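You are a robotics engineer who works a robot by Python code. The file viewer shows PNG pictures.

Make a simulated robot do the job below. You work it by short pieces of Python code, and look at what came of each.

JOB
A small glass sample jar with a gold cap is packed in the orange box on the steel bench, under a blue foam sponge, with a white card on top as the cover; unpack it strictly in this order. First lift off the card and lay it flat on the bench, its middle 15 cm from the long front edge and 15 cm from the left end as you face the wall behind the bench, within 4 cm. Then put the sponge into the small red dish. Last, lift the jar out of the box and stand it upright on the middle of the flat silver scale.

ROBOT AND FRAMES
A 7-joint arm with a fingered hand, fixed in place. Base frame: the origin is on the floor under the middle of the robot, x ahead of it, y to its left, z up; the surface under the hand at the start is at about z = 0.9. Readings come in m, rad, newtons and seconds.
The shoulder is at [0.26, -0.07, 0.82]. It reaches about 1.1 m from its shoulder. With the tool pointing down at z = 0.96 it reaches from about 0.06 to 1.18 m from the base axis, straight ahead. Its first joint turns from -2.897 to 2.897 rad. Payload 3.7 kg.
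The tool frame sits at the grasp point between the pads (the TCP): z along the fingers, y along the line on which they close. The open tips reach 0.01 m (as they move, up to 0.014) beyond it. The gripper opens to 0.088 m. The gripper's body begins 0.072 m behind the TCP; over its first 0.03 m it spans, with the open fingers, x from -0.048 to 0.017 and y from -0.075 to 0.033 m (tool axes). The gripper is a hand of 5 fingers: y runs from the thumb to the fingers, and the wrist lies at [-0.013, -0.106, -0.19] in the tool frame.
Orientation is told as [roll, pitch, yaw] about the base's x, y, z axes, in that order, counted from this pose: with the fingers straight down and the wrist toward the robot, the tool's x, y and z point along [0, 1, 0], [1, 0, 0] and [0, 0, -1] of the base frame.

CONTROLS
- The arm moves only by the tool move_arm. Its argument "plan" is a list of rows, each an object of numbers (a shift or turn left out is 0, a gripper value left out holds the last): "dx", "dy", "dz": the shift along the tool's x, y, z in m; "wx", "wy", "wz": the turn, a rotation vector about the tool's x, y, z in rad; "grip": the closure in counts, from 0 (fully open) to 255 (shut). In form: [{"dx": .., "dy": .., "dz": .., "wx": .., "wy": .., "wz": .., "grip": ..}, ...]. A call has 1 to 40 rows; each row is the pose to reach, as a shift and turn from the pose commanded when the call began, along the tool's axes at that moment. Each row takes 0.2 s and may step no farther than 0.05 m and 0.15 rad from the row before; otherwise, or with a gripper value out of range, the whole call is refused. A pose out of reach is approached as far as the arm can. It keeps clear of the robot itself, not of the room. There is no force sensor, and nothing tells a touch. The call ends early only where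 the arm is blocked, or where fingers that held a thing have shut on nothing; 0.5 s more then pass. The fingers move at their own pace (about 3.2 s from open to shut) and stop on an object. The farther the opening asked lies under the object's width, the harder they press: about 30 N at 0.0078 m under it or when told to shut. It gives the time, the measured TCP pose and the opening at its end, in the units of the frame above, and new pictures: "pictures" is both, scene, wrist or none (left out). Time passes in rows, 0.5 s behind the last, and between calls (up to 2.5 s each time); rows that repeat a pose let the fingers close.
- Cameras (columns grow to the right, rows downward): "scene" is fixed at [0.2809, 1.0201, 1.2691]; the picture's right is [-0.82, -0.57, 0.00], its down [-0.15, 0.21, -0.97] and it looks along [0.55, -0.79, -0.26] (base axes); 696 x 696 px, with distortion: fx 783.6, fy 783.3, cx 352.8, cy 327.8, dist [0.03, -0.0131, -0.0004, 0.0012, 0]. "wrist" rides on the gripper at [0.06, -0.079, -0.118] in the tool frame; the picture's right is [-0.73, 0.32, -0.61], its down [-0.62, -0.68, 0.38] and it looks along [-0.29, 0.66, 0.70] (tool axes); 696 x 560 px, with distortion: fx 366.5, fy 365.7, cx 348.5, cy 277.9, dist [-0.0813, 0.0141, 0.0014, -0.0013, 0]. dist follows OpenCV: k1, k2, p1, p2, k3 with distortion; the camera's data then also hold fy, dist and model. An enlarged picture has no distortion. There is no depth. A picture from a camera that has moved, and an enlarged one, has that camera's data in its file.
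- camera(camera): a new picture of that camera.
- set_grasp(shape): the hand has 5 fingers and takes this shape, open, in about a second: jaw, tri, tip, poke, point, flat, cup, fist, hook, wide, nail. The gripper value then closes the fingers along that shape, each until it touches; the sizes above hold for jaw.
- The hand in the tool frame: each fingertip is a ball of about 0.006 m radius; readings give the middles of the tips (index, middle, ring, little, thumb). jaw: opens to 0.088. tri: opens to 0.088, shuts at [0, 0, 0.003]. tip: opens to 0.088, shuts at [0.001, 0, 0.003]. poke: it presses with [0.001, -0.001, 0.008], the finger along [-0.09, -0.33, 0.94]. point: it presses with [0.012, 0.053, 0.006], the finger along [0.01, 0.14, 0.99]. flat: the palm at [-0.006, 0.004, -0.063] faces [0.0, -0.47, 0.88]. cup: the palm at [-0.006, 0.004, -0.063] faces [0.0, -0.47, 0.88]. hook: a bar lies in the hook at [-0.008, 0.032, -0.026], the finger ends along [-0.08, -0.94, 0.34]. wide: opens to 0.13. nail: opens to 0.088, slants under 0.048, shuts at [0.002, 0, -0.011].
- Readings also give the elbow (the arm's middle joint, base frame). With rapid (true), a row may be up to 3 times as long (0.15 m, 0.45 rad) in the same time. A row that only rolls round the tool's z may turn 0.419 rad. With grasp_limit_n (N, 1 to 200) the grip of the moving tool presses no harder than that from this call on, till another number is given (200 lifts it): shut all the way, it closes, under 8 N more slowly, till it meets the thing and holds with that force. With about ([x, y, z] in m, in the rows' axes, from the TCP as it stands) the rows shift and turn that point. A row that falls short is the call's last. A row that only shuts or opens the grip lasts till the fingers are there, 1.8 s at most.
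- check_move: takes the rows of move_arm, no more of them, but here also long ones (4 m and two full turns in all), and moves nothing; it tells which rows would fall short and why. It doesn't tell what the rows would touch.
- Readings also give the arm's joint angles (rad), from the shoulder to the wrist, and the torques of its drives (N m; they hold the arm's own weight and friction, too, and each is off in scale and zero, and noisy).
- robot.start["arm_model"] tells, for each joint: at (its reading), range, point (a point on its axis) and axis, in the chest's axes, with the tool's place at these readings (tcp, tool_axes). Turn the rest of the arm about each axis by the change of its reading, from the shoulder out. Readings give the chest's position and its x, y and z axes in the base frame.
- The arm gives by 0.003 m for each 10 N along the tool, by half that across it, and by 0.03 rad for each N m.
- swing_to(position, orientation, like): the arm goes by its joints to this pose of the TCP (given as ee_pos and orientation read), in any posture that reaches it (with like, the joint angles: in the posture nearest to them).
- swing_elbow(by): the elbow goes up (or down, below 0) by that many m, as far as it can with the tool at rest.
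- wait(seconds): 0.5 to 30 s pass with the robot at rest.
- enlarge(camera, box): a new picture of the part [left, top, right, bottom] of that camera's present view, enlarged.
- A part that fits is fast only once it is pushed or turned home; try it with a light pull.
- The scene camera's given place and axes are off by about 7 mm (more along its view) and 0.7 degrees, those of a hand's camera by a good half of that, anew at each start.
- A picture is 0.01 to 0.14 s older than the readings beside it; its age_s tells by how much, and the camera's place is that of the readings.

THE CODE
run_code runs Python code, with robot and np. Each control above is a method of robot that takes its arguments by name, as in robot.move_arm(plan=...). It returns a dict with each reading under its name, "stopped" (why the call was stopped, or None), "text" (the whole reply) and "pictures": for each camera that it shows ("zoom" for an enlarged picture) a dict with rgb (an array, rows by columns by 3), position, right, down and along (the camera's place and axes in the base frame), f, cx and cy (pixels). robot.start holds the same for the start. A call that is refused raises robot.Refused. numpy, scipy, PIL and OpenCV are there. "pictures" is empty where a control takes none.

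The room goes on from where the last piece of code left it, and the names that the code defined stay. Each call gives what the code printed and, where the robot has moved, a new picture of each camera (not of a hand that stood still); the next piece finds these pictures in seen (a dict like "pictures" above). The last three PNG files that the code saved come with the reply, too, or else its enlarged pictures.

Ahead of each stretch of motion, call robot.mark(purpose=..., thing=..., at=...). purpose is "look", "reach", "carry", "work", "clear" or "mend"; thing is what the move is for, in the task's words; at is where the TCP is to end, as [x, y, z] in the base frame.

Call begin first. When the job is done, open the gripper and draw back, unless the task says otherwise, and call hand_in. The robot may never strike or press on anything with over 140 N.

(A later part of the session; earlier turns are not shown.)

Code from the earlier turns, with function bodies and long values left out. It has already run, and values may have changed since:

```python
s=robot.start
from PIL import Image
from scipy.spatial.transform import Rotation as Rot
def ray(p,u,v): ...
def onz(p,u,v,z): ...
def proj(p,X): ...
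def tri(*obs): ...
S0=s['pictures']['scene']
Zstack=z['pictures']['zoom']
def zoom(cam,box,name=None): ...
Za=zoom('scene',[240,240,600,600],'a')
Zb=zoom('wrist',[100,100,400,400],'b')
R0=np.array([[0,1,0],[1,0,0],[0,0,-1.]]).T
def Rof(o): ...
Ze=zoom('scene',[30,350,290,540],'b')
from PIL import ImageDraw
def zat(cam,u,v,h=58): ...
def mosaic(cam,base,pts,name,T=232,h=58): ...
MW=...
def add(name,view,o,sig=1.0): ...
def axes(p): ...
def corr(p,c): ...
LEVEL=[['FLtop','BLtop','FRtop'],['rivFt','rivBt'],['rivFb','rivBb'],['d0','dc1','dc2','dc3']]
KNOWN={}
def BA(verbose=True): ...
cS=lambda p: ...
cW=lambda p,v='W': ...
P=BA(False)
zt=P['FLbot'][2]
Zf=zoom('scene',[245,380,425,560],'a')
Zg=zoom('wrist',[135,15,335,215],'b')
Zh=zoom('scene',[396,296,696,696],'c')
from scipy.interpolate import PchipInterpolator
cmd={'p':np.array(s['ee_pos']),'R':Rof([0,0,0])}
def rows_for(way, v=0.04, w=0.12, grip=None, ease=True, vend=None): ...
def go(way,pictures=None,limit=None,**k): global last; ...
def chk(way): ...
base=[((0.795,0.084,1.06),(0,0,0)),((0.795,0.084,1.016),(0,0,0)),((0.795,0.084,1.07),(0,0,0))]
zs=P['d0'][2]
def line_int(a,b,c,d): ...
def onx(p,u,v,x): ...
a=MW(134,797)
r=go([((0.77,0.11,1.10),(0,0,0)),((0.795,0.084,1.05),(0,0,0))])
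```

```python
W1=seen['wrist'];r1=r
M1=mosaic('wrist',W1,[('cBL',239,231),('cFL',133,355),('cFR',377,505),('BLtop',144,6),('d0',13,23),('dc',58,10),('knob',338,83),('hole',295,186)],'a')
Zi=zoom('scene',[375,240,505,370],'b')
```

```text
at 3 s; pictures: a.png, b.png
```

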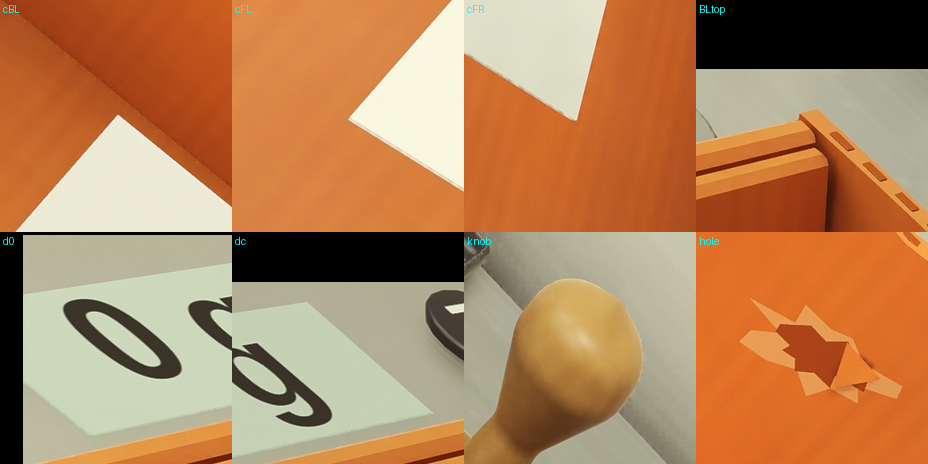

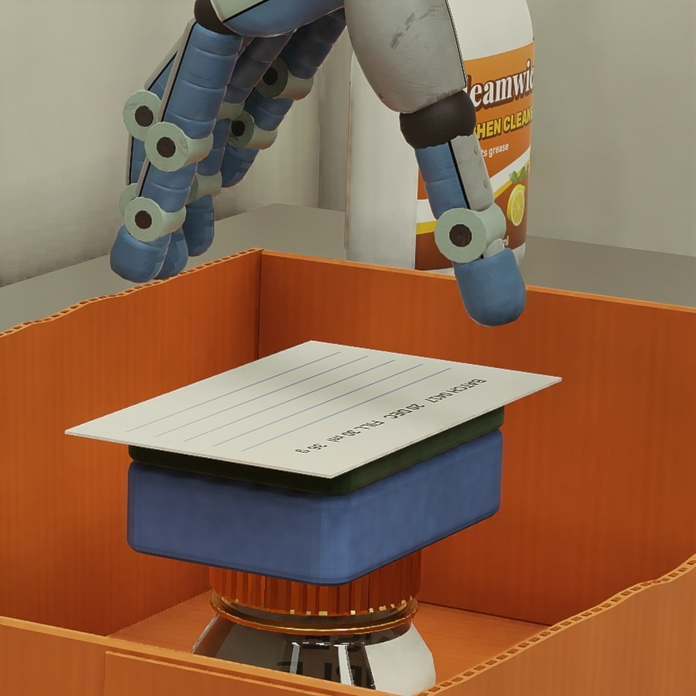

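```python
for n,a in [('cBL',(118,115)),('cFL',(348,119)),('cFR',(577,120)),('BLtop',(818,109)),('d0',(122,339)),('dc1',(433,412)),('dc3',(307,302))]: add(n,'W1',M1(*a))
for n,a in [('cBL',(91,270)),('cFL',(357,314)),('cFR',(588,217))]: add(n,'S',(Zstack,)+a)
LEVEL.append(['cBL','cFL','cFR'])
P=BA()
print((P['cBL']+P['cFR'])/2)
for t in r['fingertips']:
    X=np.array(r['ee_pos'])+Rof(r['orientation'])@t; print(X,proj(cS(Zi),X),proj(cW(W1),X))
Zj=zoom('wrist',[230,200,450,510],'a')
im=Image.fromarray(Zj['rgb']);d=ImageDraw.Draw(im)
for t in r['fingertips']:
    X=np.array(r['ee_pos'])+Rof(r['orientation'])@t;c=proj(cW(Zj),X);rr=Zj['f']*0.006/((X-Zj['position'])@Zj['along'])
    d.ellipse([c[0]-rr,c[1]-rr,c[0]+rr,c[1]+rr],outline=(255,0,0))
im.save('a.png')
```

```text
cost 3.911812946709091 {'S': array([-0.0009, -0.0019,  0.0078,  0.0079,  0.0037, -0.0034]), 'W': array([-0.0035,  0.0016,  0.0018, -0.0026, -0.0002, -0.0013]), 'W0': array([-0.0035,  0.0017,  0.0017, -0.0026, -0.0002, -0.0012]), 'W1': array([-0.0036,  0.0016,  0.0019, -0.0027, -0.0003, -0.0015])}
BLtop [0.9222 0.2782 1.0087] [0.0022 0.0034 0.0016]
FLbot [0.6621 0.278  0.9026] [0.0018 0.0034 0.0017]
FLtop [0.6617 0.2784 1.0087] [0.0018 0.0033 0.0015]
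FRtop [ 0.661  -0.1078  1.0086] [0.0024 0.0053 0.0016]
T [0.9858 0.3668 0.9218] [0.0026 0.0035 0.0019]
cBL [0.8298 0.1473 1.015 ] [0.002  0.0034 0.0016]
cFL [0.7539 0.1474 1.0151] [0.0019 0.0033 0.0015]
cFR [0.7541 0.0207 1.015 ] [0.002  0.0036 0.0016]
cloth [ 0.6118 -0.1471  0.9066] [0.0023 0.0057 0.0023]
d0 [0.9215 0.369  0.9199] [0.0023 0.0034 0.0018]
dc1 [0.961  0.355  0.9199] [0.0024 0.0035 0.0018]
dc2 [0.9016 0.3786 0.9199] [0.0023 0.0034 0.0018]
dc3 [0.9609 0.3784 0.9199] [0.0024 0.0034 0.0018]
hole [0.6606 0.1852 0.935 ] [0.0019 0.0036 0.0017]
idx0 [0.6257 0.2929 1.1367] [0.0012 0.0014 0.0011]
key [ 0.72   -0.5142  0.9057] [0.0047 0.0145 0.0043]
rivBb [0.8722 0.2797 0.9312] [0.0022 0.0035 0.0017]
rivBt [0.8723 0.2796 0.981 ] [0.0022 0.0034 0.0016]
rivFb [0.7113 0.2799 0.9312] [0.0019 0.0034 0.0016]
rivFt [0.7112 0.2798 0.9809] [0.0019 0.0034 0.0015]
tape [1.1913 0.4018 0.9678] [0.0034 0.0037 0.0021]
th0 [0.5263 0.2872 1.1368] [0.0011 0.0015 0.0011]
[0.7919 0.084  1.015 ]
[0.843  0.0895 1.0481] [142.2394 257.3534] [372.8535 259.7589]
[0.8442 0.075  1.0468] [166.6742 252.805 ] [391.7273 277.2328]
[0.8447 0.0616 1.0508] [191.1641 229.8206] [415.0194 289.7076]
[0.8423 0.0483 1.0656] [225.6771 168.523 ] [453.5164 298.853 ]
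[0.7441 0.0839 1.0489] [493.1195 297.3888] [301.5143 464.1469]
at 3 s; pictures: a.png
```

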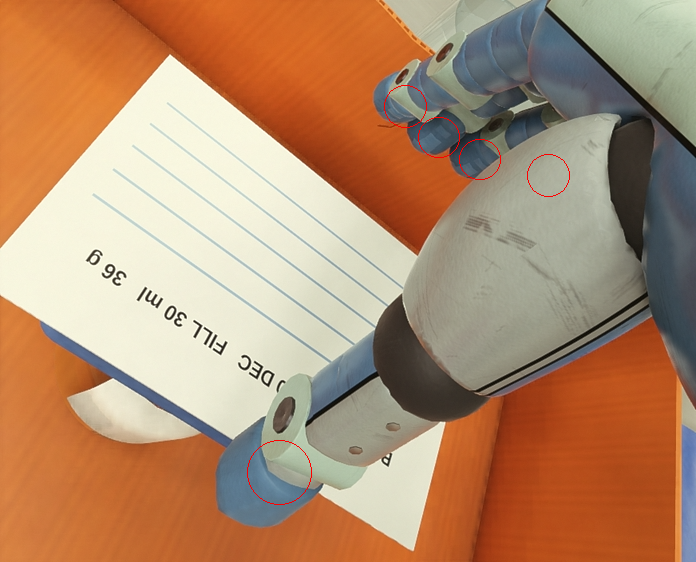

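```python
tp=[np.array(r['ee_pos'])+Rof(r['orientation'])@t for t in r['fingertips']]
KNOWN['idx1']=(tp[0],0.0015);add('idx1','S',(Zi,138,257));add('idx1','W1',(Zj,397,100))
KNOWN['mid1']=(tp[1],0.0015);add('mid1','W1',(Zj,429,134))
KNOWN['th1']=(tp[4],0.0015);add('th1','S',(Zi,495,297));add('th1','W1',(Zj,259,488))
P=BA()
print((P['cBL']+P['cFR'])/2)
zt=P['FLbot'][2]
cc=(P['cBL']+P['cFR'])/2
# sponge silhouettes
def ony(p,u,v,y):
    o,d=ray(p,u,v); return o+d*(y-o[1])/d[1]
for L in [0.046,0.048,0.05,0.052]:
    print(L,ony(cS(Zstack),154,380,cc[1]+L)-cc,ony(cS(Zstack),363,424,cc[1]+L)-cc,ony(cS(Zstack),528,345,cc[1]-L)-cc)
```

```text
cost 7.501657834869039 {'S': array([-0.001 , -0.002 ,  0.0117,  0.0081,  0.0044, -0.0033]), 'W': array([-0.0009,  0.0027,  0.0049, -0.0033,  0.0009, -0.0013]), 'W0': array([-0.0009,  0.0029,  0.0047, -0.0033,  0.0009, -0.001 ]), 'W1': array([-0.0009,  0.0026,  0.0051, -0.0035,  0.0009, -0.0016])}
BLtop [0.9243 0.2742 1.0079] [0.0013 0.0013 0.001 ]
FLbot [0.6641 0.2741 0.9017] [0.0011 0.0014 0.0012]
FLtop [0.6637 0.2746 1.0078] [0.001  0.0013 0.001 ]
FRtop [ 0.6628 -0.1122  1.0078] [0.0017 0.0038 0.0011]
T [0.9882 0.3627 0.9207] [0.0018 0.0015 0.0014]
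cBL [0.8317 0.1435 1.0143] [0.0011 0.0011 0.001 ]
cFL [0.7559 0.1436 1.0143] [0.001  0.0011 0.0009]
cFR [0.756  0.017  1.0142] [0.0011 0.0014 0.001 ]
cloth [ 0.6136 -0.1517  0.9056] [0.0016 0.0042 0.0018]
d0 [0.9238 0.3649 0.9188] [0.0015 0.0015 0.0013]
dc1 [0.9633 0.3509 0.9189] [0.0016 0.0015 0.0013]
dc2 [0.9038 0.3745 0.9189] [0.0015 0.0015 0.0013]
dc3 [0.9632 0.3743 0.9189] [0.0016 0.0015 0.0013]
hole [0.6625 0.1812 0.9341] [0.0011 0.0016 0.0012]
idx0 [0.6258 0.293  1.1366] [0.001  0.0014 0.0009]
idx1 [0.8435 0.0897 1.0483] [0.001  0.001  0.0009]
key [ 0.7221 -0.521   0.9043] [0.0042 0.0135 0.0037]
mid1 [0.844  0.0752 1.0464] [0.0012 0.001  0.0012]
rivBb [0.8744 0.2757 0.9303] [0.0014 0.0014 0.0011]
rivBt [0.8744 0.2755 0.9801] [0.0014 0.0014 0.0011]
rivFb [0.7133 0.276  0.9302] [0.0011 0.0014 0.0011]
rivFt [0.7132 0.2759 0.98  ] [0.0011 0.0013 0.001 ]
tape [1.1938 0.3976 0.9668] [0.0026 0.0018 0.0016]
th0 [0.5269 0.2874 1.1367] [0.001  0.0014 0.0009]
th1 [0.7428 0.0839 1.0492] [0.0009 0.001  0.0009]
[0.7939 0.0803 1.0143]
0.046 [ 0.0292  0.046  -0.0312] [-0.0314  0.046  -0.0327] [-0.0305 -0.046  -0.0327]
0.048 [ 0.0279  0.048  -0.0305] [-0.0324  0.048  -0.0321] [-0.0296 -0.048  -0.0332]
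0.05 [ 0.0267  0.05   -0.0299] [-0.0335  0.05   -0.0314] [-0.0286 -0.05   -0.0338]
0.052 [ 0.0255  0.052  -0.0293] [-0.0346  0.052  -0.0308] [-0.0276 -0.052  -0.0344]
at 3 s; pictures: none, as the robot has not moved
```

```python
r=go([((0.795,0.083,1.0158),(0,0,0))],v=0.02)
Zi=zoom('scene',[375,255,505,385],'a')
```

```text
4 rows; stopped: None
t: 4.8
ee_pos: [0.7947, 0.0849, 1.0167]
orientation: [0.002, 0.002, 0.002]
grip_width: 0.0878
shape: jaw
fingertips: [[0.0052, 0.0489, 0.002], [-0.0093, 0.0501, 0.0033], [-0.0227, 0.0506, -0.0007], [-0.036, 0.0481, -0.0156], [-0.0002, -0.05, 0.0014]]
joint angles: [-0.588, 0.002, -0.269, 1.861, -0.304, 0.682, 0.497]
joint torques: [0.4, -14.92, -0.24, -11.98, 0.04, -0.44, 0.01]
elbow: [0.3003, -0.0549, 1.2865]
joints allow a turn about the tool's z of: [2.443, -2.793]
chest position: [0.2614, -0.0002, 0.8196]
chest axes: [[1.0, 0.0, -0.001], [0.0, 1.0, 0.0001], [0.001, -0.0001, 1.0]]
at 5 s; pictures: scene, wrist, a.png
```

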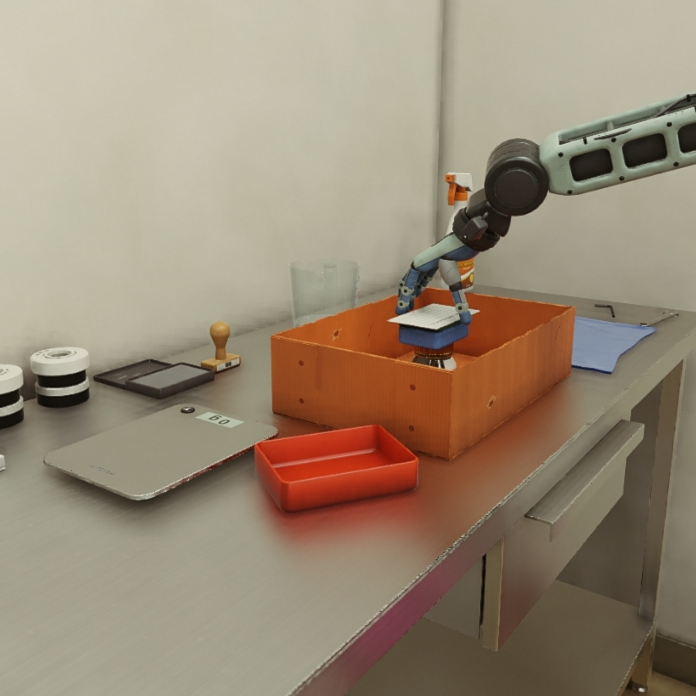

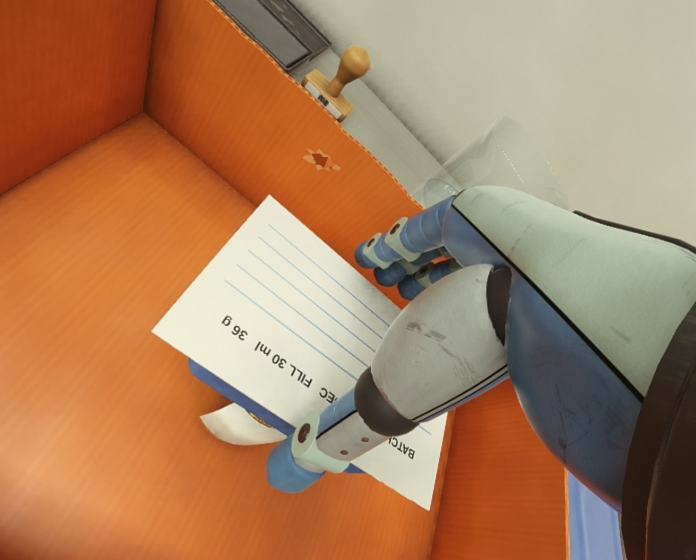

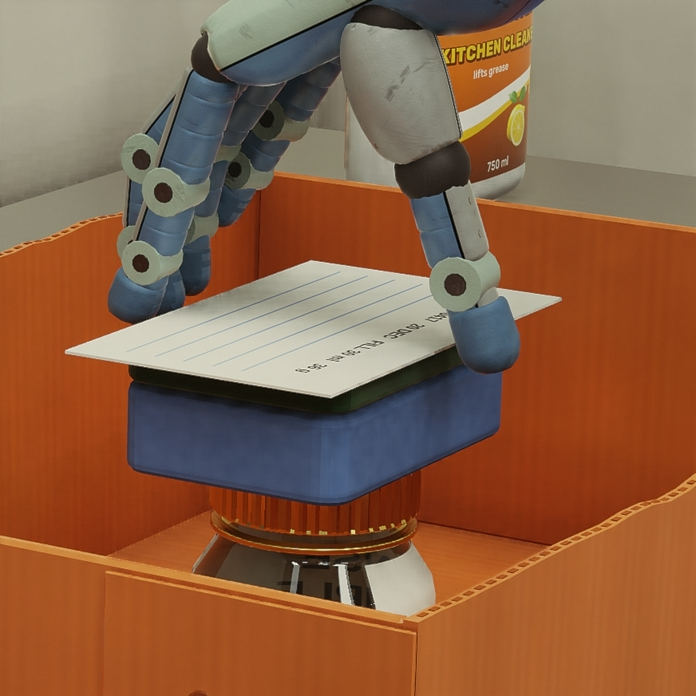

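```python
W2=seen['wrist']
def grip(g,limit=None,n=1,dz=0):
    a={'grasp_limit_n':limit} if limit else {}
    r=robot.move_arm(plan=[{'grip':g,'dz':dz}]*n,**a);cmd['p']=cmd['p']+cmd['R']@np.array([0,0,dz]);print(r['stopped']);print(r['text']);return r
r=grip(58,4,n=4,dz=0.0012)
Zi=zoom('scene',[375,255,505,385],'a')
```

```text
None
t: 6.1
ee_pos: [0.7933, 0.0833, 1.0156]
orientation: [0.002, 0.002, 0.002]
grip_width: 0.0736
shape: jaw
fingertips: [[0.0044, 0.0418, 0.0031], [-0.0097, 0.0419, 0.003], [-0.0229, 0.043, 0.0005], [-0.0346, 0.0381, -0.0106], [-0.0001, -0.0434, 0.0027]]
joint angles: [-0.588, -0.002, -0.269, 1.866, -0.305, 0.681, 0.499]
joint torques: [0.3, -13.85, -0.14, -12.05, -0.03, -0.56, -0.03]
elbow: [0.2962, -0.0571, 1.2838]
joints allow a turn about the tool's z of: [2.443, -2.793]
chest position: [0.2614, -0.0002, 0.8196]
chest axes: [[1.0, 0.0, -0.001], [0.0, 1.0, 0.0001], [0.001, -0.0001, 1.0]]
at 6 s; pictures: scene, wrist, a.png
```

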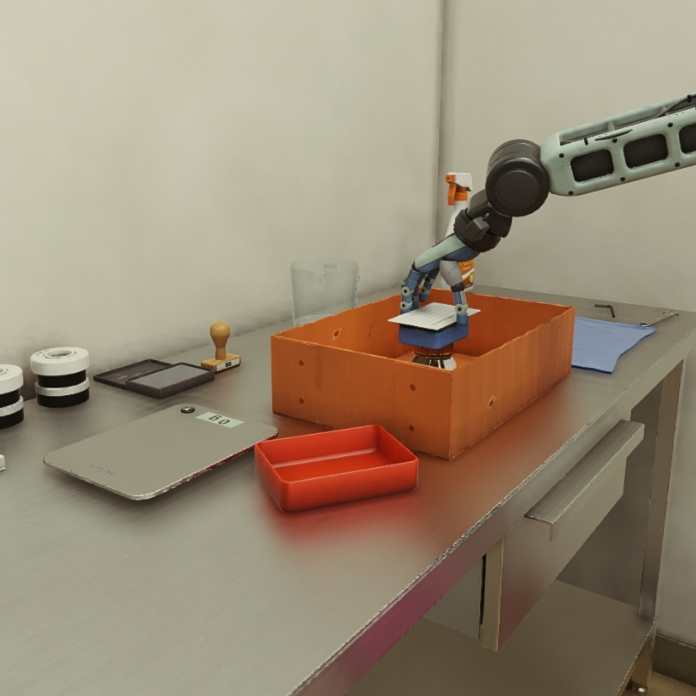

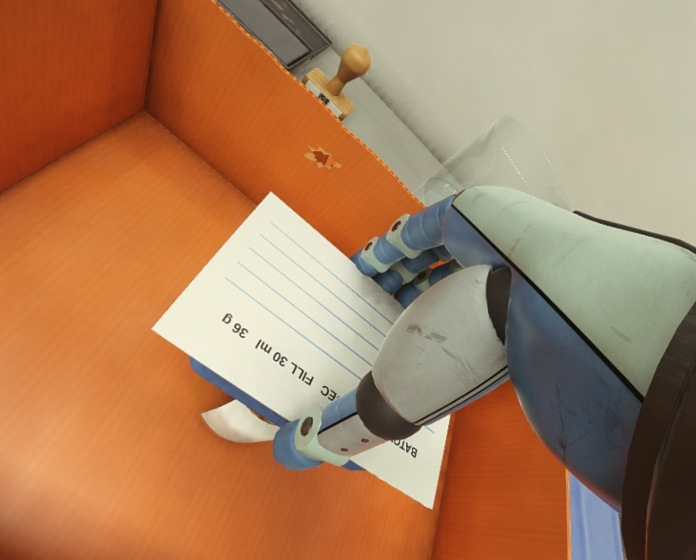

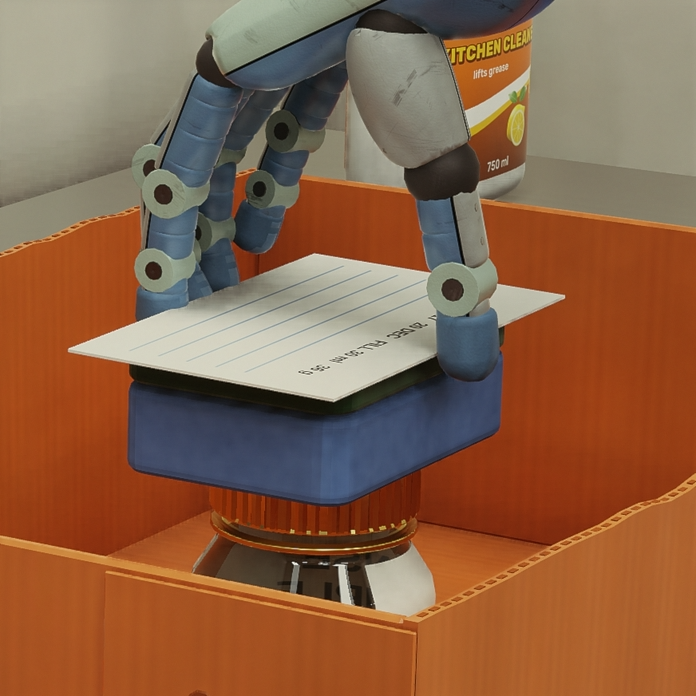

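```python
robot.mark(purpose='carry',thing='white card',at=[0.724,0.685,0.912])
r=go([((0.795,0.083,1.06),(0,0,0))],v=0.016)
Zi=zoom('scene',[375,245,505,375],'a')
```

```text
6 rows; stopped: None
t: 7.6
ee_pos: [0.7939, 0.0849, 1.0637]
orientation: [0.002, 0.002, 0.002]
grip_width: 0.0735
shape: jaw
fingertips: [[0.0044, 0.0418, 0.0031], [-0.0097, 0.0419, 0.003], [-0.0229, 0.043, 0.0005], [-0.0346, 0.0381, -0.0106], [-0.0001, -0.0434, 0.0027]]
joint angles: [-0.585, -0.014, -0.262, 1.766, -0.278, 0.789, 0.457]
joint torques: [0.39, -14.18, -0.32, -12.32, 0.02, -0.56, 0.02]
elbow: [0.2958, -0.06, 1.2859]
joints allow a turn about the tool's z of: [2.094, -2.618]
chest position: [0.2614, -0.0002, 0.8196]
chest axes: [[1.0, 0.0, -0.001], [0.0, 1.0, 0.0001], [0.001, -0.0001, 1.0]]
at 8 s; pictures: scene, wrist, a.png
```

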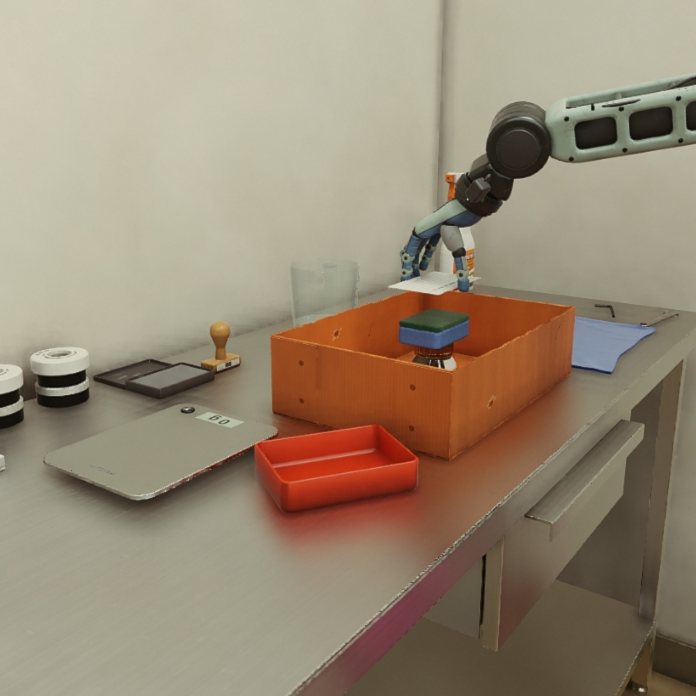

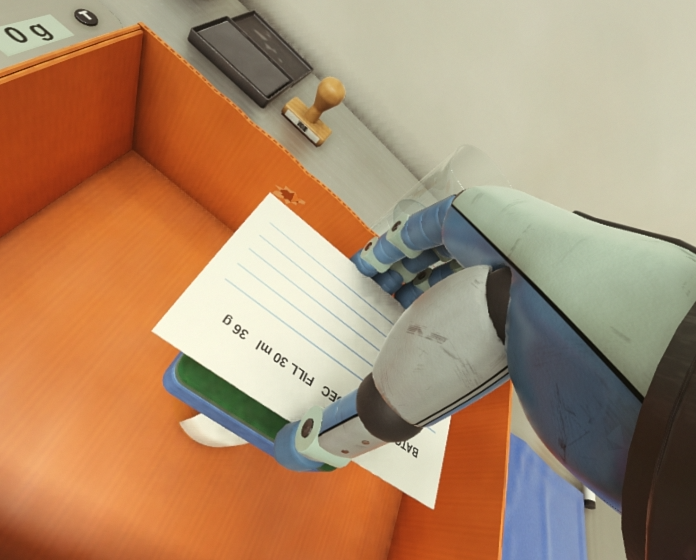

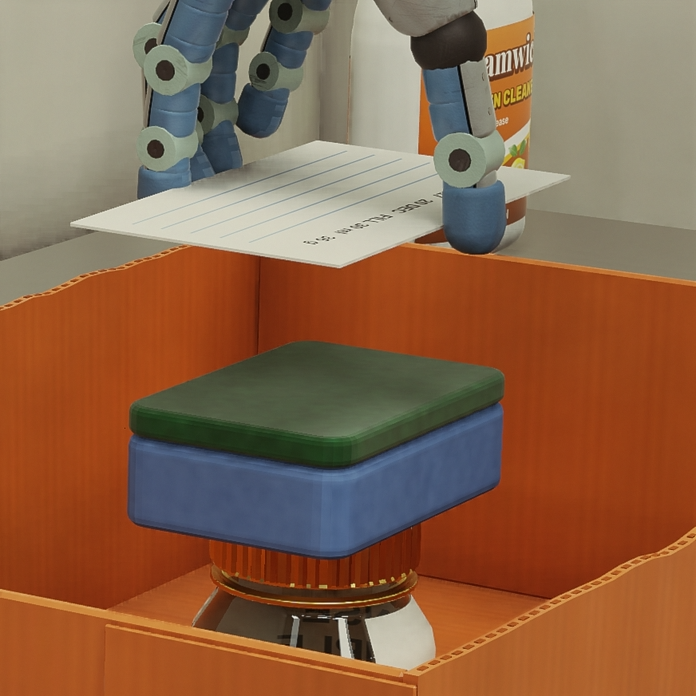

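```python
W3=seen['wrist'];r3=r;Zsp=Zi
way=[((0.76,0.40,1.06),(0,0,0.5)),((0.724,0.675,0.965),(0,0,0.8))]
rows,Q=rows_for(way,v=0.035)
c=robot.check_move(plan=rows);print(c['text'])
if 'every row' in c['text']: r=go(way,v=0.035)
```

```text
every row is in reach
fingertips at the last pose, as now bent (base frame): [[0.748, 0.709, 0.963], [0.758, 0.699, 0.964], [0.769, 0.69, 0.967], [0.774, 0.678, 0.978], [0.693, 0.645, 0.964]]
21 rows; stopped: None
t: 13.0
ee_pos: [0.7216, 0.6748, 0.9657]
orientation: [0.005, -0.001, 0.797]
grip_width: 0.0702
shape: jaw
fingertips: [[0.0044, 0.0418, 0.0031], [-0.0097, 0.0419, 0.003], [-0.0229, 0.043, 0.0005], [-0.0346, 0.0381, -0.0106], [0.0008, -0.0423, 0.0014]]
joint angles: [-1.007, 0.77, 0.049, 0.826, -0.216, 0.923, 0.312]
joint torques: [0.49, -38.57, 0.19, -12.06, 0.03, -0.61, -0.03]
elbow: [0.4462, 0.2323, 1.127]
joints allow a turn about the tool's z of: [0.698, -0.873]
chest position: [0.2611, 0.0012, 0.82]
chest axes: [[1.0, 0.0, -0.0011], [0.0, 1.0, -0.001], [0.0011, 0.001, 1.0]]
at 13 s; pictures: scene, wrist
```

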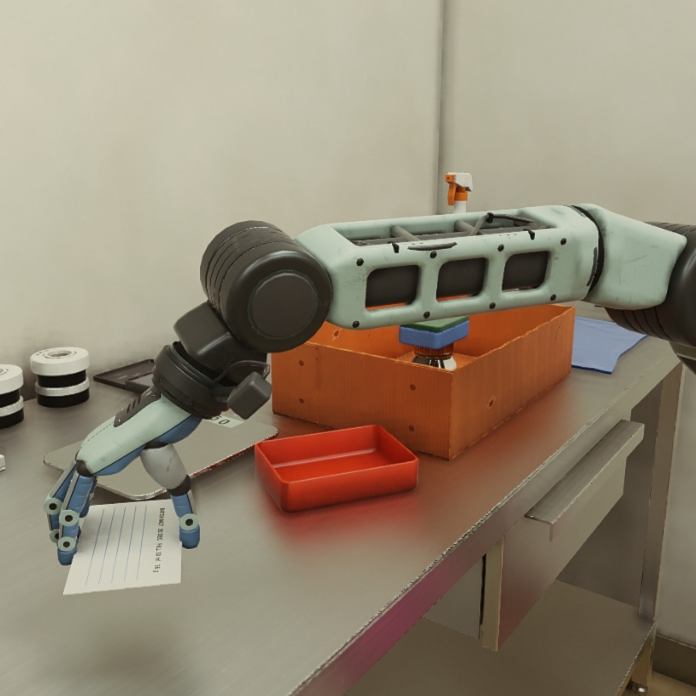

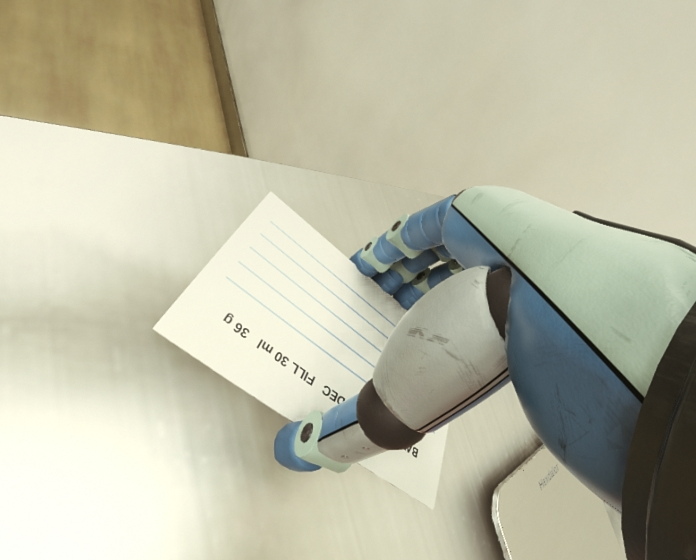

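```python
W4=seen['wrist'];S4=seen['scene']
for u,v in [(0,115),(120,135),(247,157),(430,193)]: print(onz(cW(W4),u,v,zt))
for a,b in [((63,595),(271,191)),((181,583),(153,328))]: print(tri((cS(S4),)+a,(cW(W4),)+b))
Zk=zoom('scene',[30,450,230,650],'a')
Zl=zoom('wrist',[130,170,480,520],'b')
```

```text
[0.6143 0.8153 0.9017]
[0.6652 0.8153 0.9017]
[0.7409 0.8157 0.9017]
[0.9458 0.8163 0.9017]
(array([0.7067, 0.7416, 0.9667]), [0.0006867381017771883, 0.0006867381017771814])
(array([0.654 , 0.6876, 0.9662]), [0.0010776624774802418, 0.0010776624774802423])
at 13 s; pictures: a.png, b.png
```

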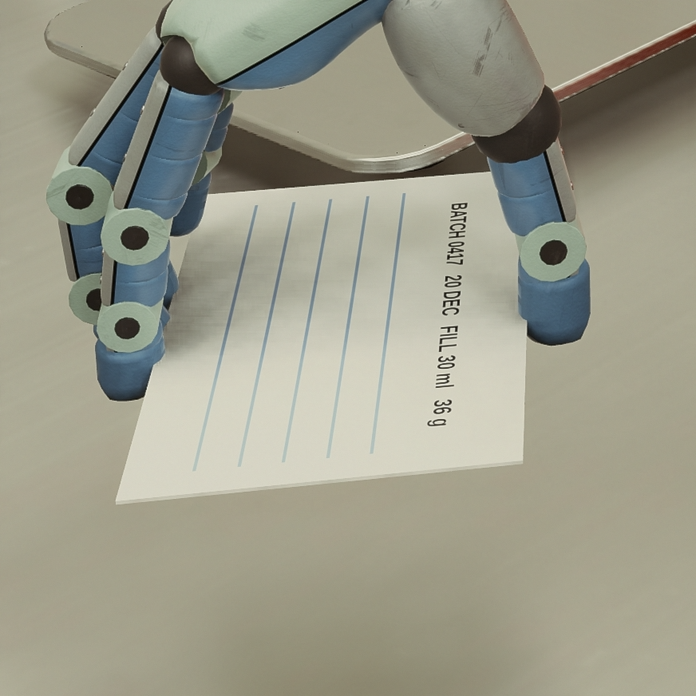

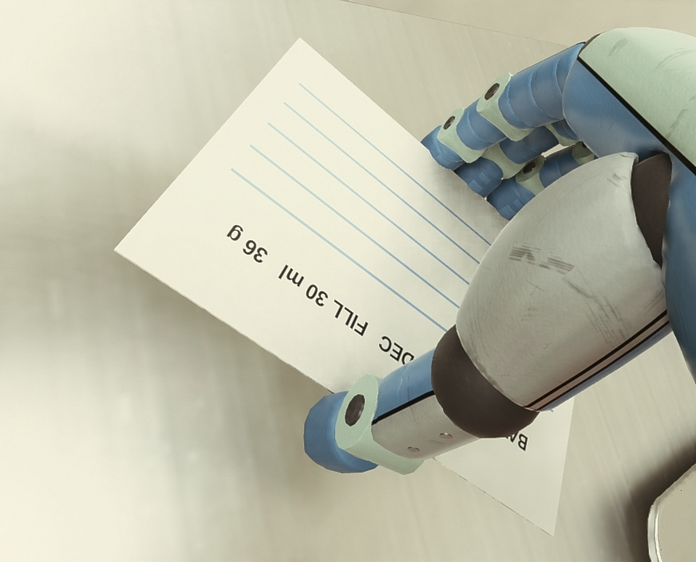

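```python
way=[((0.722,0.672,0.9115),(-0.14,0,0.8))]
rows,Q=rows_for(way,v=0.015)
c=robot.check_move(plan=rows);print(c['text'])
if 'every row' in c['text']: r=go(way,v=0.015)
Zk=zoom('scene',[30,496,230,696],'a')
```

```text
every row is in reach
fingertips at the last pose, as now bent (base frame): [[0.747, 0.706, 0.909], [0.757, 0.696, 0.912], [0.767, 0.688, 0.917], [0.771, 0.677, 0.929], [0.691, 0.641, 0.912]]
7 rows; stopped: None
t: 14.8
ee_pos: [0.7209, 0.6734, 0.9141]
orientation: [-0.138, -0.002, 0.8]
grip_width: 0.0702
shape: jaw
fingertips: [[0.0044, 0.0418, 0.0031], [-0.0097, 0.0419, 0.003], [-0.0229, 0.043, 0.0005], [-0.0346, 0.0381, -0.0106], [0.0008, -0.0423, 0.0014]]
joint angles: [-1.079, 0.778, -0.035, 0.937, -0.326, 0.843, 0.36]
joint torques: [0.25, -38.87, -0.39, -12.23, -0.12, -0.4, 0.01]
elbow: [0.4318, 0.2446, 1.125]
joints allow a turn about the tool's z of: [0.873, -1.047]
chest position: [0.2611, 0.0012, 0.82]
chest axes: [[1.0, 0.0, -0.0011], [0.0, 1.0, -0.001], [0.0011, 0.001, 1.0]]
at 15 s; pictures: scene, wrist, a.png
```

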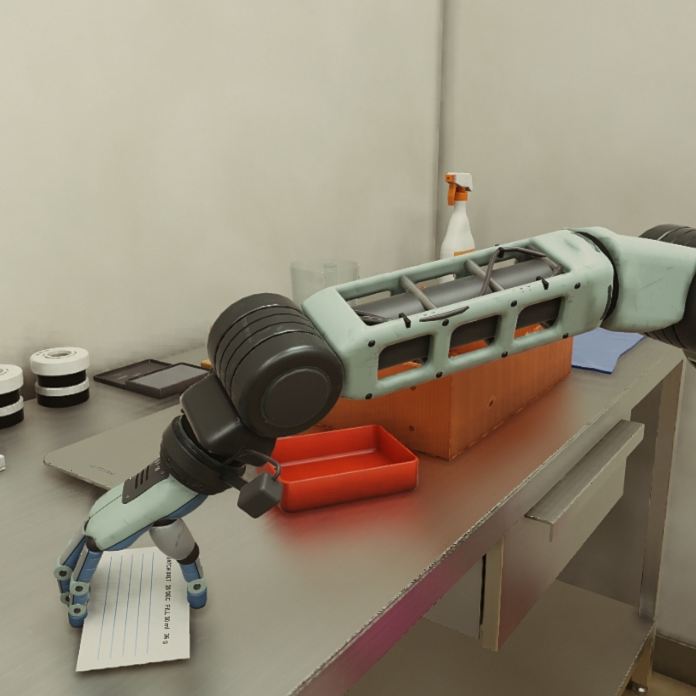

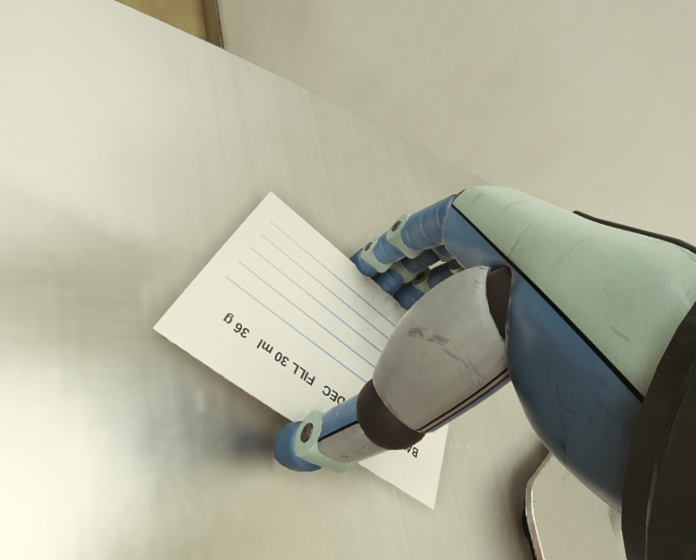

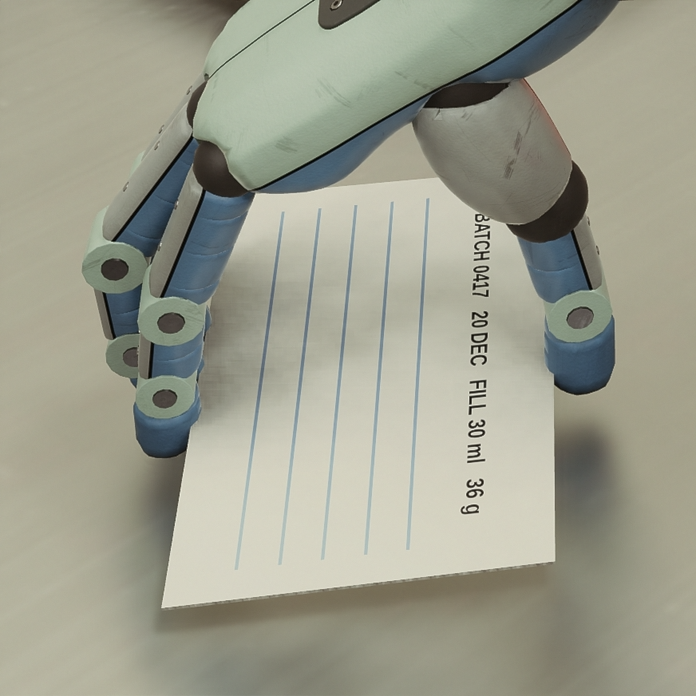

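```python
rows,Q=rows_for([((0.722,0.672,0.908),(-0.14,0,0.8))],v=0.015)
rows+= [dict(rows[-1]),dict(rows[-1],grip=0),dict(rows[-1],grip=0)]
r=robot.move_arm(plan=rows[:-2]);cmd['p']=Q[-1,:3];print(r['ee_pos'])
robot.mark(purpose='clear',thing='white card',at=[0.722,0.672,0.908])
r=grip(0)
Zk=zoom('scene',[30,496,230,696],'a')
```

```text
[0.721, 0.673, 0.9108]
None
t: 17.2
ee_pos: [0.721, 0.673, 0.9108]
orientation: [-0.138, -0.002, 0.8]
grip_width: 0.081
shape: jaw
fingertips: [[0.0056, 0.0485, 0.0018], [-0.0088, 0.0495, 0.0043], [-0.0239, 0.0513, 0.0001], [-0.0365, 0.048, -0.0178], [-0.0001, -0.051, 0.0006]]
joint angles: [-1.079, 0.777, -0.037, 0.948, -0.326, 0.834, 0.363]
joint torques: [0.31, -38.67, -0.64, -12.33, -0.1, -0.51, 0.02]
elbow: [0.4318, 0.2446, 1.125]
joints allow a turn about the tool's z of: [1.047, -1.222]
chest position: [0.2611, 0.0012, 0.82]
chest axes: [[1.0, 0.0, -0.0011], [0.0, 1.0, -0.001], [0.0011, 0.001, 1.0]]
at 17 s; pictures: scene, wrist, a.png
```

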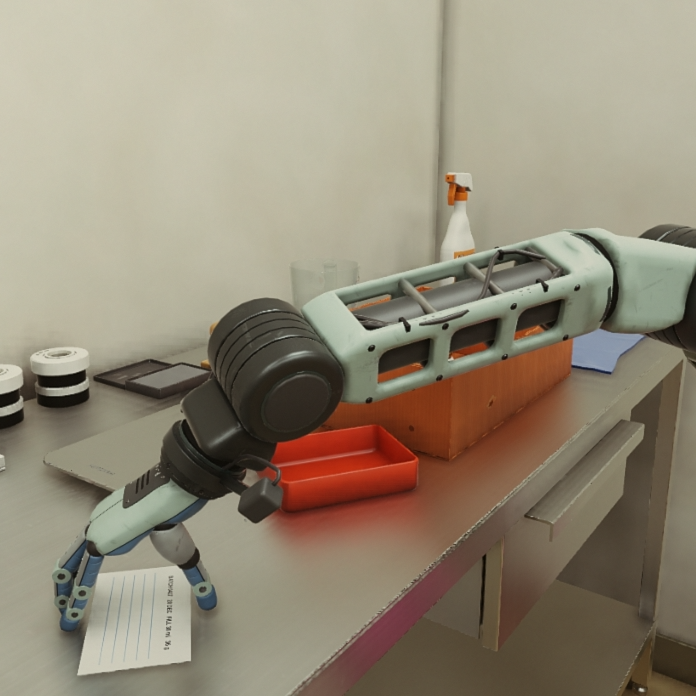

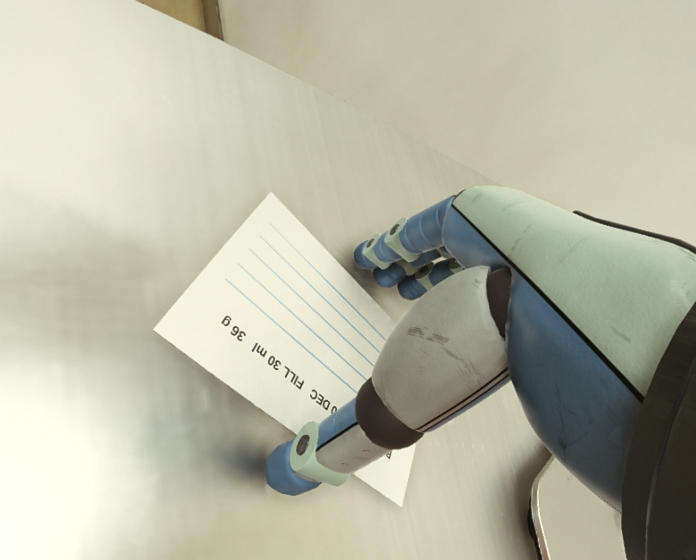

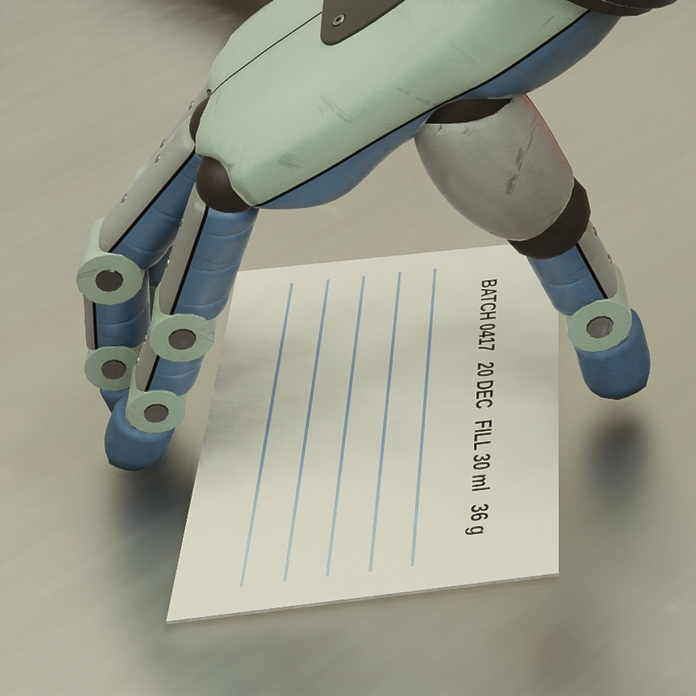

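```python
W5=seen['wrist']
C=[onz(cW(W5),u,v,zt+0.001) for u,v in [(271,191),(153,329),(402,507)]];print(np.array(C),(C[0]+C[2])/2)
for u,v in [(137,0),(222,40),(350,106)]: print(onz(cW(W5),u,v,zt))
print('front',[onz(cS(S0),u,v,zt) for u,v in [(289,695),(450,548)]])
for n,a,b in [('dish1',(Za,344,424),(Zb,229,345)),('dish2',(Za,263,359),(Zb,401,303)),('dish3',(Za,30,394),(Zb,310,99)),('dish4',(Za,85,470),(Zb,130,97))]:
    print(n,*tri((cS(a[0]),)+a[1:],(cW(b[0],'W0'),)+b[1:]))
E=[onz(cS(Zf),u,v,0.935) for u,v in [(180,392),(640,312),(655,297),(525,183),(480,178),(70,238),(47,254),(140,381)]]
D=np.array([line_int(E[2*i],E[2*i+1],E[(2*i+2)%8],E[(2*i+3)%8]) for i in range(4)]);print(D,D.mean(0))
for i in range(4): e=D[i]-D[i-1];print(np.linalg.norm(e),np.arctan2(e[1],e[0]))
def drawbox(p,c,h,name,yaw=0):
    im=Image.fromarray(p['rgb']);d=ImageDraw.Draw(im);Rz=Rot.from_euler('z',yaw).as_matrix()
    V=[np.array([a,b,e]) for a in(-1,1) for b in(-1,1) for e in(-1,1)]
    for a in V:
        for b in V:
            if np.abs(a-b).sum()==2: d.line([tuple(proj(p,c+Rz@(a*h))),tuple(proj(p,c+Rz@(b*h)))],fill=(255,255,0))
    im.save(name)
drawbox(cS(Zsp),np.array([0.7939,0.0803,0.9973]),np.array([0.032,0.049,0.016]),'a.png')
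drawbox(cW(W3),np.array([0.7939,0.0803,0.9973]),np.array([0.032,0.049,0.016]),'b.png')
chk([((0.724,0.66,0.96),(-0.1,0,0.8)),((0.76,0.38,1.06),(0,0,0.4)),((0.795,0.084,1.05),(0,0,0)),((0.795,0.084,1.003),(0,0,0)),((0.795,0.084,1.08),(0,0,0)),((0.742,0.39,1.06),(0,0,-0.58)),((0.742,0.39,0.925),(0,0,-0.58))]);
```

```text
[[0.7049 0.7394 0.9027]
 [0.6527 0.6853 0.9027]
 [0.7431 0.5981 0.9027]] [0.724  0.6687 0.9027]
[0.656  0.815  0.9017]
[0.6926 0.8152 0.9017]
[0.7784 0.8133 0.9017]
front [array([0.5749, 0.6688, 0.9017]), array([0.575 , 0.4415, 0.9017])]
dish1 [0.6569 0.3583 0.9359] [0.000611506005956357, 0.0006115060059565682]
dish2 [0.7455 0.3012 0.934 ] [0.00046548034087400404, 0.0004654803408740819]
dish3 [0.8236 0.4213 0.9351] [0.0008623246704527897, 0.0008623246704527047]
dish4 [0.7375 0.477  0.9341] [0.0002778445883893727, 0.00027784458838913284]
[[0.6583 0.357  0.935 ]
 [0.7443 0.2993 0.935 ]
 [0.8242 0.4204 0.935 ]
 [0.7359 0.4779 0.935 ]] [0.7407 0.3887 0.935 ]
0.14363236052201508 -2.1410570461852494
0.10350237752429371 -0.5913313760313665
0.14509444420274648 0.9874339391078916
0.10538286301449909 2.564394594747209
every row is in reach
fingertips at the last pose, as now bent (base frame): [[0.784, 0.368, 0.925], [0.777, 0.356, 0.923], [0.771, 0.343, 0.927], [0.761, 0.334, 0.944], [0.698, 0.418, 0.926]]
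at 19 s; pictures: scene, wrist, a.png, b.png
```

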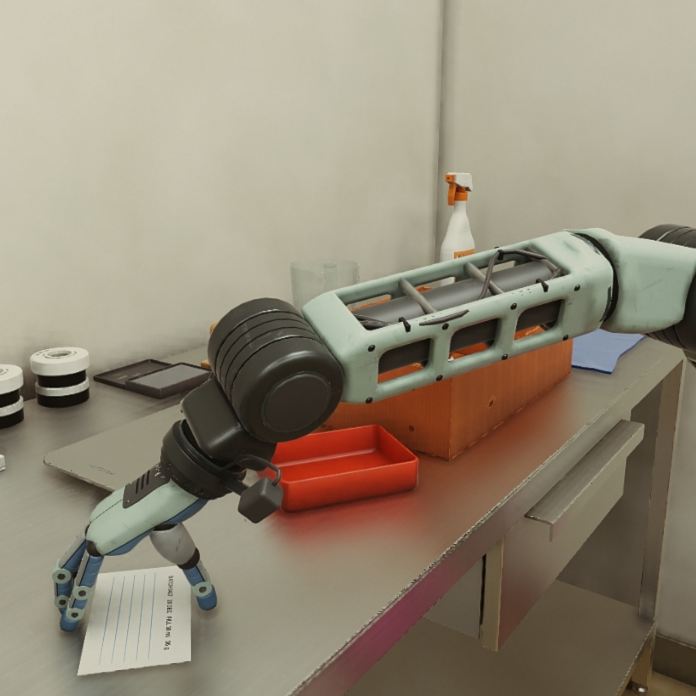

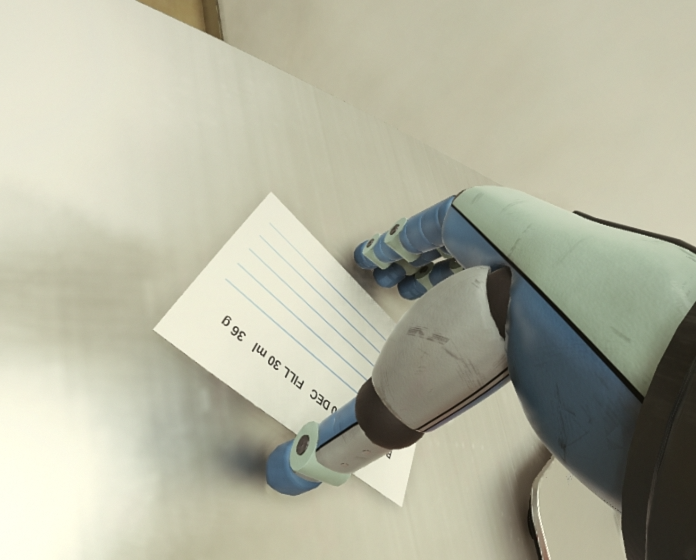

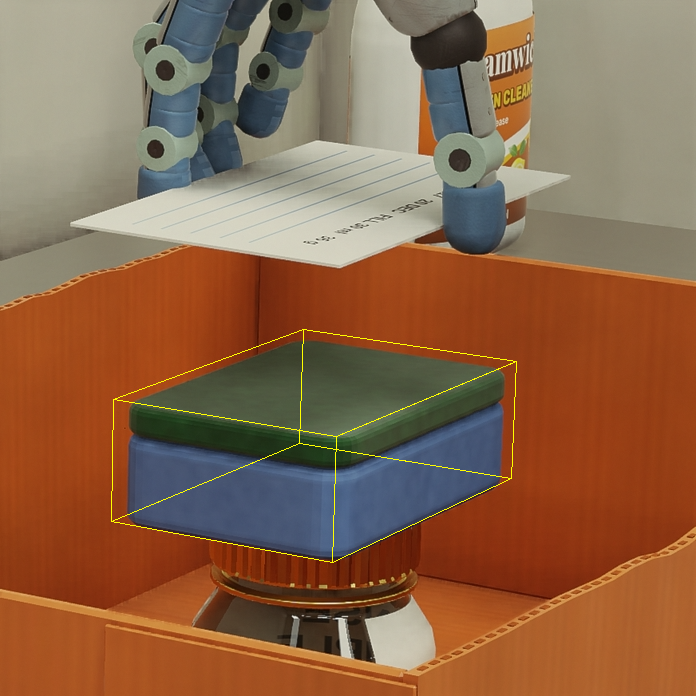

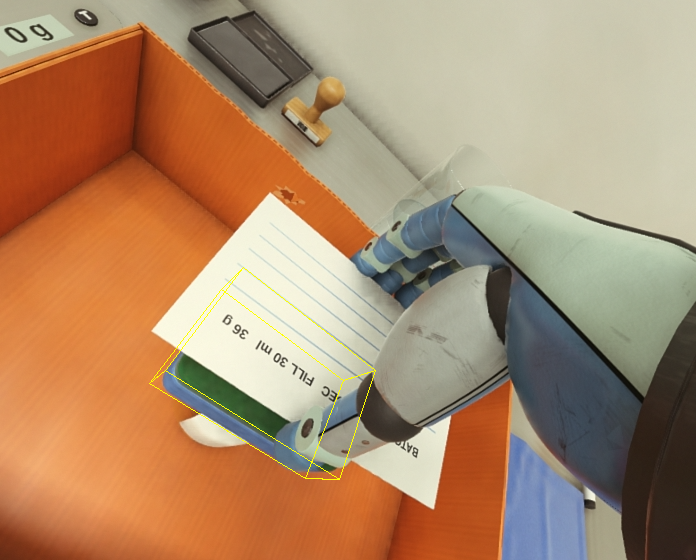

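```python
robot.mark(purpose='reach',thing='blue foam sponge',at=[0.795,0.083,1.002])
way=[((0.722,0.66,0.955),(-0.11,0,0.8)),((0.75,0.42,1.06),(0,0,0.45)),((0.79,0.13,1.065),(0,0,0.03)),((0.795,0.083,1.035),(0,0,0)),((0.795,0.083,1.002),(0,0,0))]
rows,Q=rows_for(way);print(Q)
r=go(way)
Zi=zoom('scene',[375,255,505,385],'a')
```

```text
[[ 0.722   0.6699  0.9211 -0.1321  0.      0.8   ]
 [ 0.722   0.6635  0.9469 -0.116   0.      0.8   ]
 [ 0.723   0.6418  0.9777 -0.0897  0.      0.7872]
 [ 0.7259  0.6117  1.0006 -0.0668  0.      0.7489]
 [ 0.7298  0.5785  1.0187 -0.0472  0.      0.6995]
 [ 0.7341  0.5437  1.0333 -0.0305  0.      0.6447]
 [ 0.7387  0.5078  1.045  -0.0167  0.      0.587 ]
 [ 0.7434  0.4712  1.0538 -0.0064  0.      0.5283]
 [ 0.7482  0.4339  1.0591 -0.0005  0.      0.4705]
 [ 0.7531  0.3962  1.0608  0.      0.      0.4143]
 [ 0.7582  0.3586  1.0619  0.      0.      0.3547]
 [ 0.7636  0.3209  1.0628  0.      0.      0.2932]
 [ 0.7691  0.2833  1.0635  0.      0.      0.232 ]
 [ 0.7745  0.2457  1.0641  0.      0.      0.173 ]
 [ 0.7799  0.2081  1.0646  0.      0.      0.1181]
 [ 0.785   0.1704  1.0649  0.      0.      0.07  ]
 [ 0.7897  0.1327  1.065   0.      0.      0.0322]
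 [ 0.7935  0.0974  1.0532  0.      0.      0.0083]
 [ 0.795   0.083   1.0305  0.      0.      0.    ]
 [ 0.795   0.083   1.0115  0.      0.      0.    ]
 [ 0.795   0.083   1.002   0.      0.      0.    ]]
21 rows; stopped: None
t: 24.6
ee_pos: [0.7946, 0.0846, 1.0028]
orientation: [-0.003, -0.003, -0.001]
grip_width: 0.081
shape: jaw
fingertips: [[0.0056, 0.0485, 0.0018], [-0.0088, 0.0495, 0.0043], [-0.0233, 0.0505, -0.0001], [-0.0365, 0.048, -0.0178], [-0.0001, -0.051, 0.0006]]
joint angles: [-0.621, 0.003, -0.3, 1.892, -0.323, 0.646, 0.52]
joint torques: [0.1, -14.28, 0.1, -11.62, -0.09, -0.61, 0.0]
elbow: [0.3009, -0.0583, 1.2874]
joints allow a turn about the tool's z of: [2.443, -2.967]
chest position: [0.2605, -0.0003, 0.8202]
chest axes: [[1.0, 0.0, -0.001], [0.0, 1.0, 0.0001], [0.001, -0.0001, 1.0]]
at 25 s; pictures: scene, wrist, a.png
```

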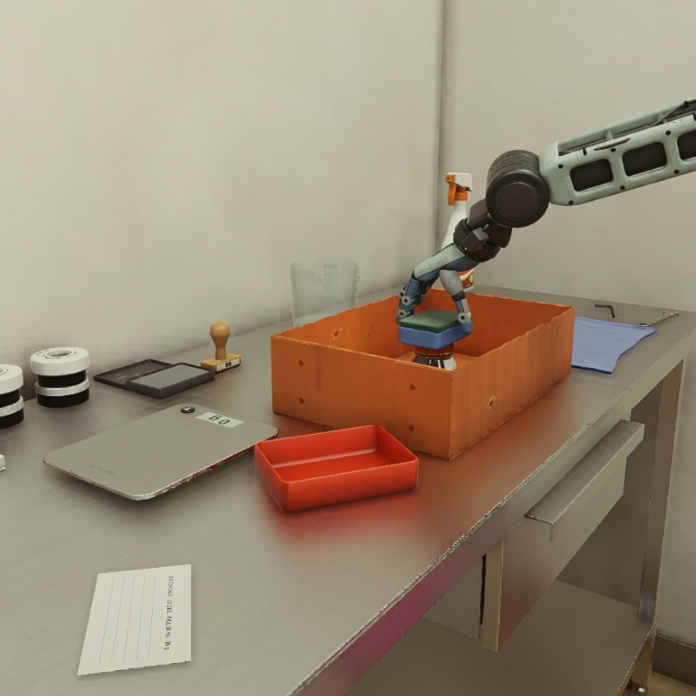

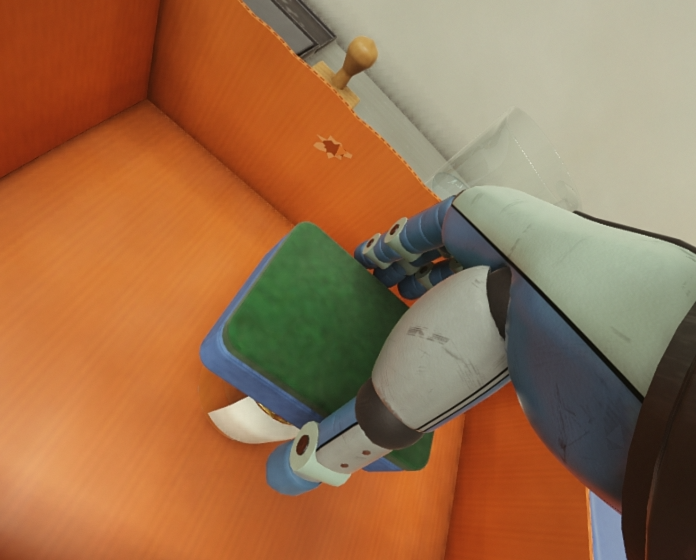

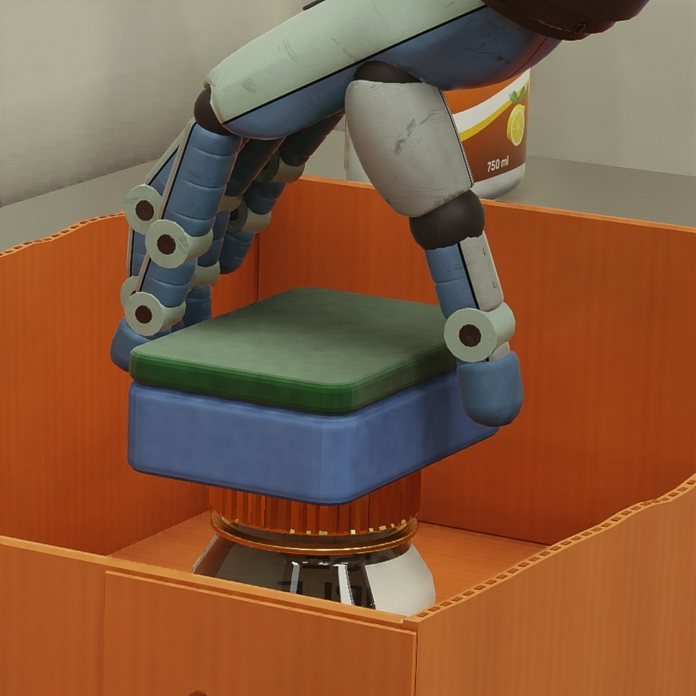

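```python
W6=seen['wrist']
r=grip(100,4,n=4)
Zi=zoom('scene',[375,255,505,385],'a')
```

```text
None
t: 28.6
ee_pos: [0.7947, 0.0845, 1.003]
orientation: [-0.003, -0.003, -0.001]
grip_width: 0.0535
shape: jaw
fingertips: [[0.0054, 0.0319, 0.0032], [-0.0093, 0.0337, 0.0033], [-0.0229, 0.0299, 0.0009], [-0.0367, 0.0299, -0.0101], [0.0009, -0.0334, 0.0023]]
joint angles: [-0.621, 0.003, -0.3, 1.892, -0.323, 0.646, 0.52]
joint torques: [0.28, -14.25, -0.16, -12.08, 0.13, -0.46, 0.04]
elbow: [0.3009, -0.0583, 1.2874]
joints allow a turn about the tool's z of: [2.443, -2.967]
chest position: [0.2605, -0.0003, 0.8202]
chest axes: [[1.0, 0.0, -0.001], [0.0, 1.0, 0.0001], [0.001, -0.0001, 1.0]]
at 29 s; pictures: scene, wrist, a.png
```

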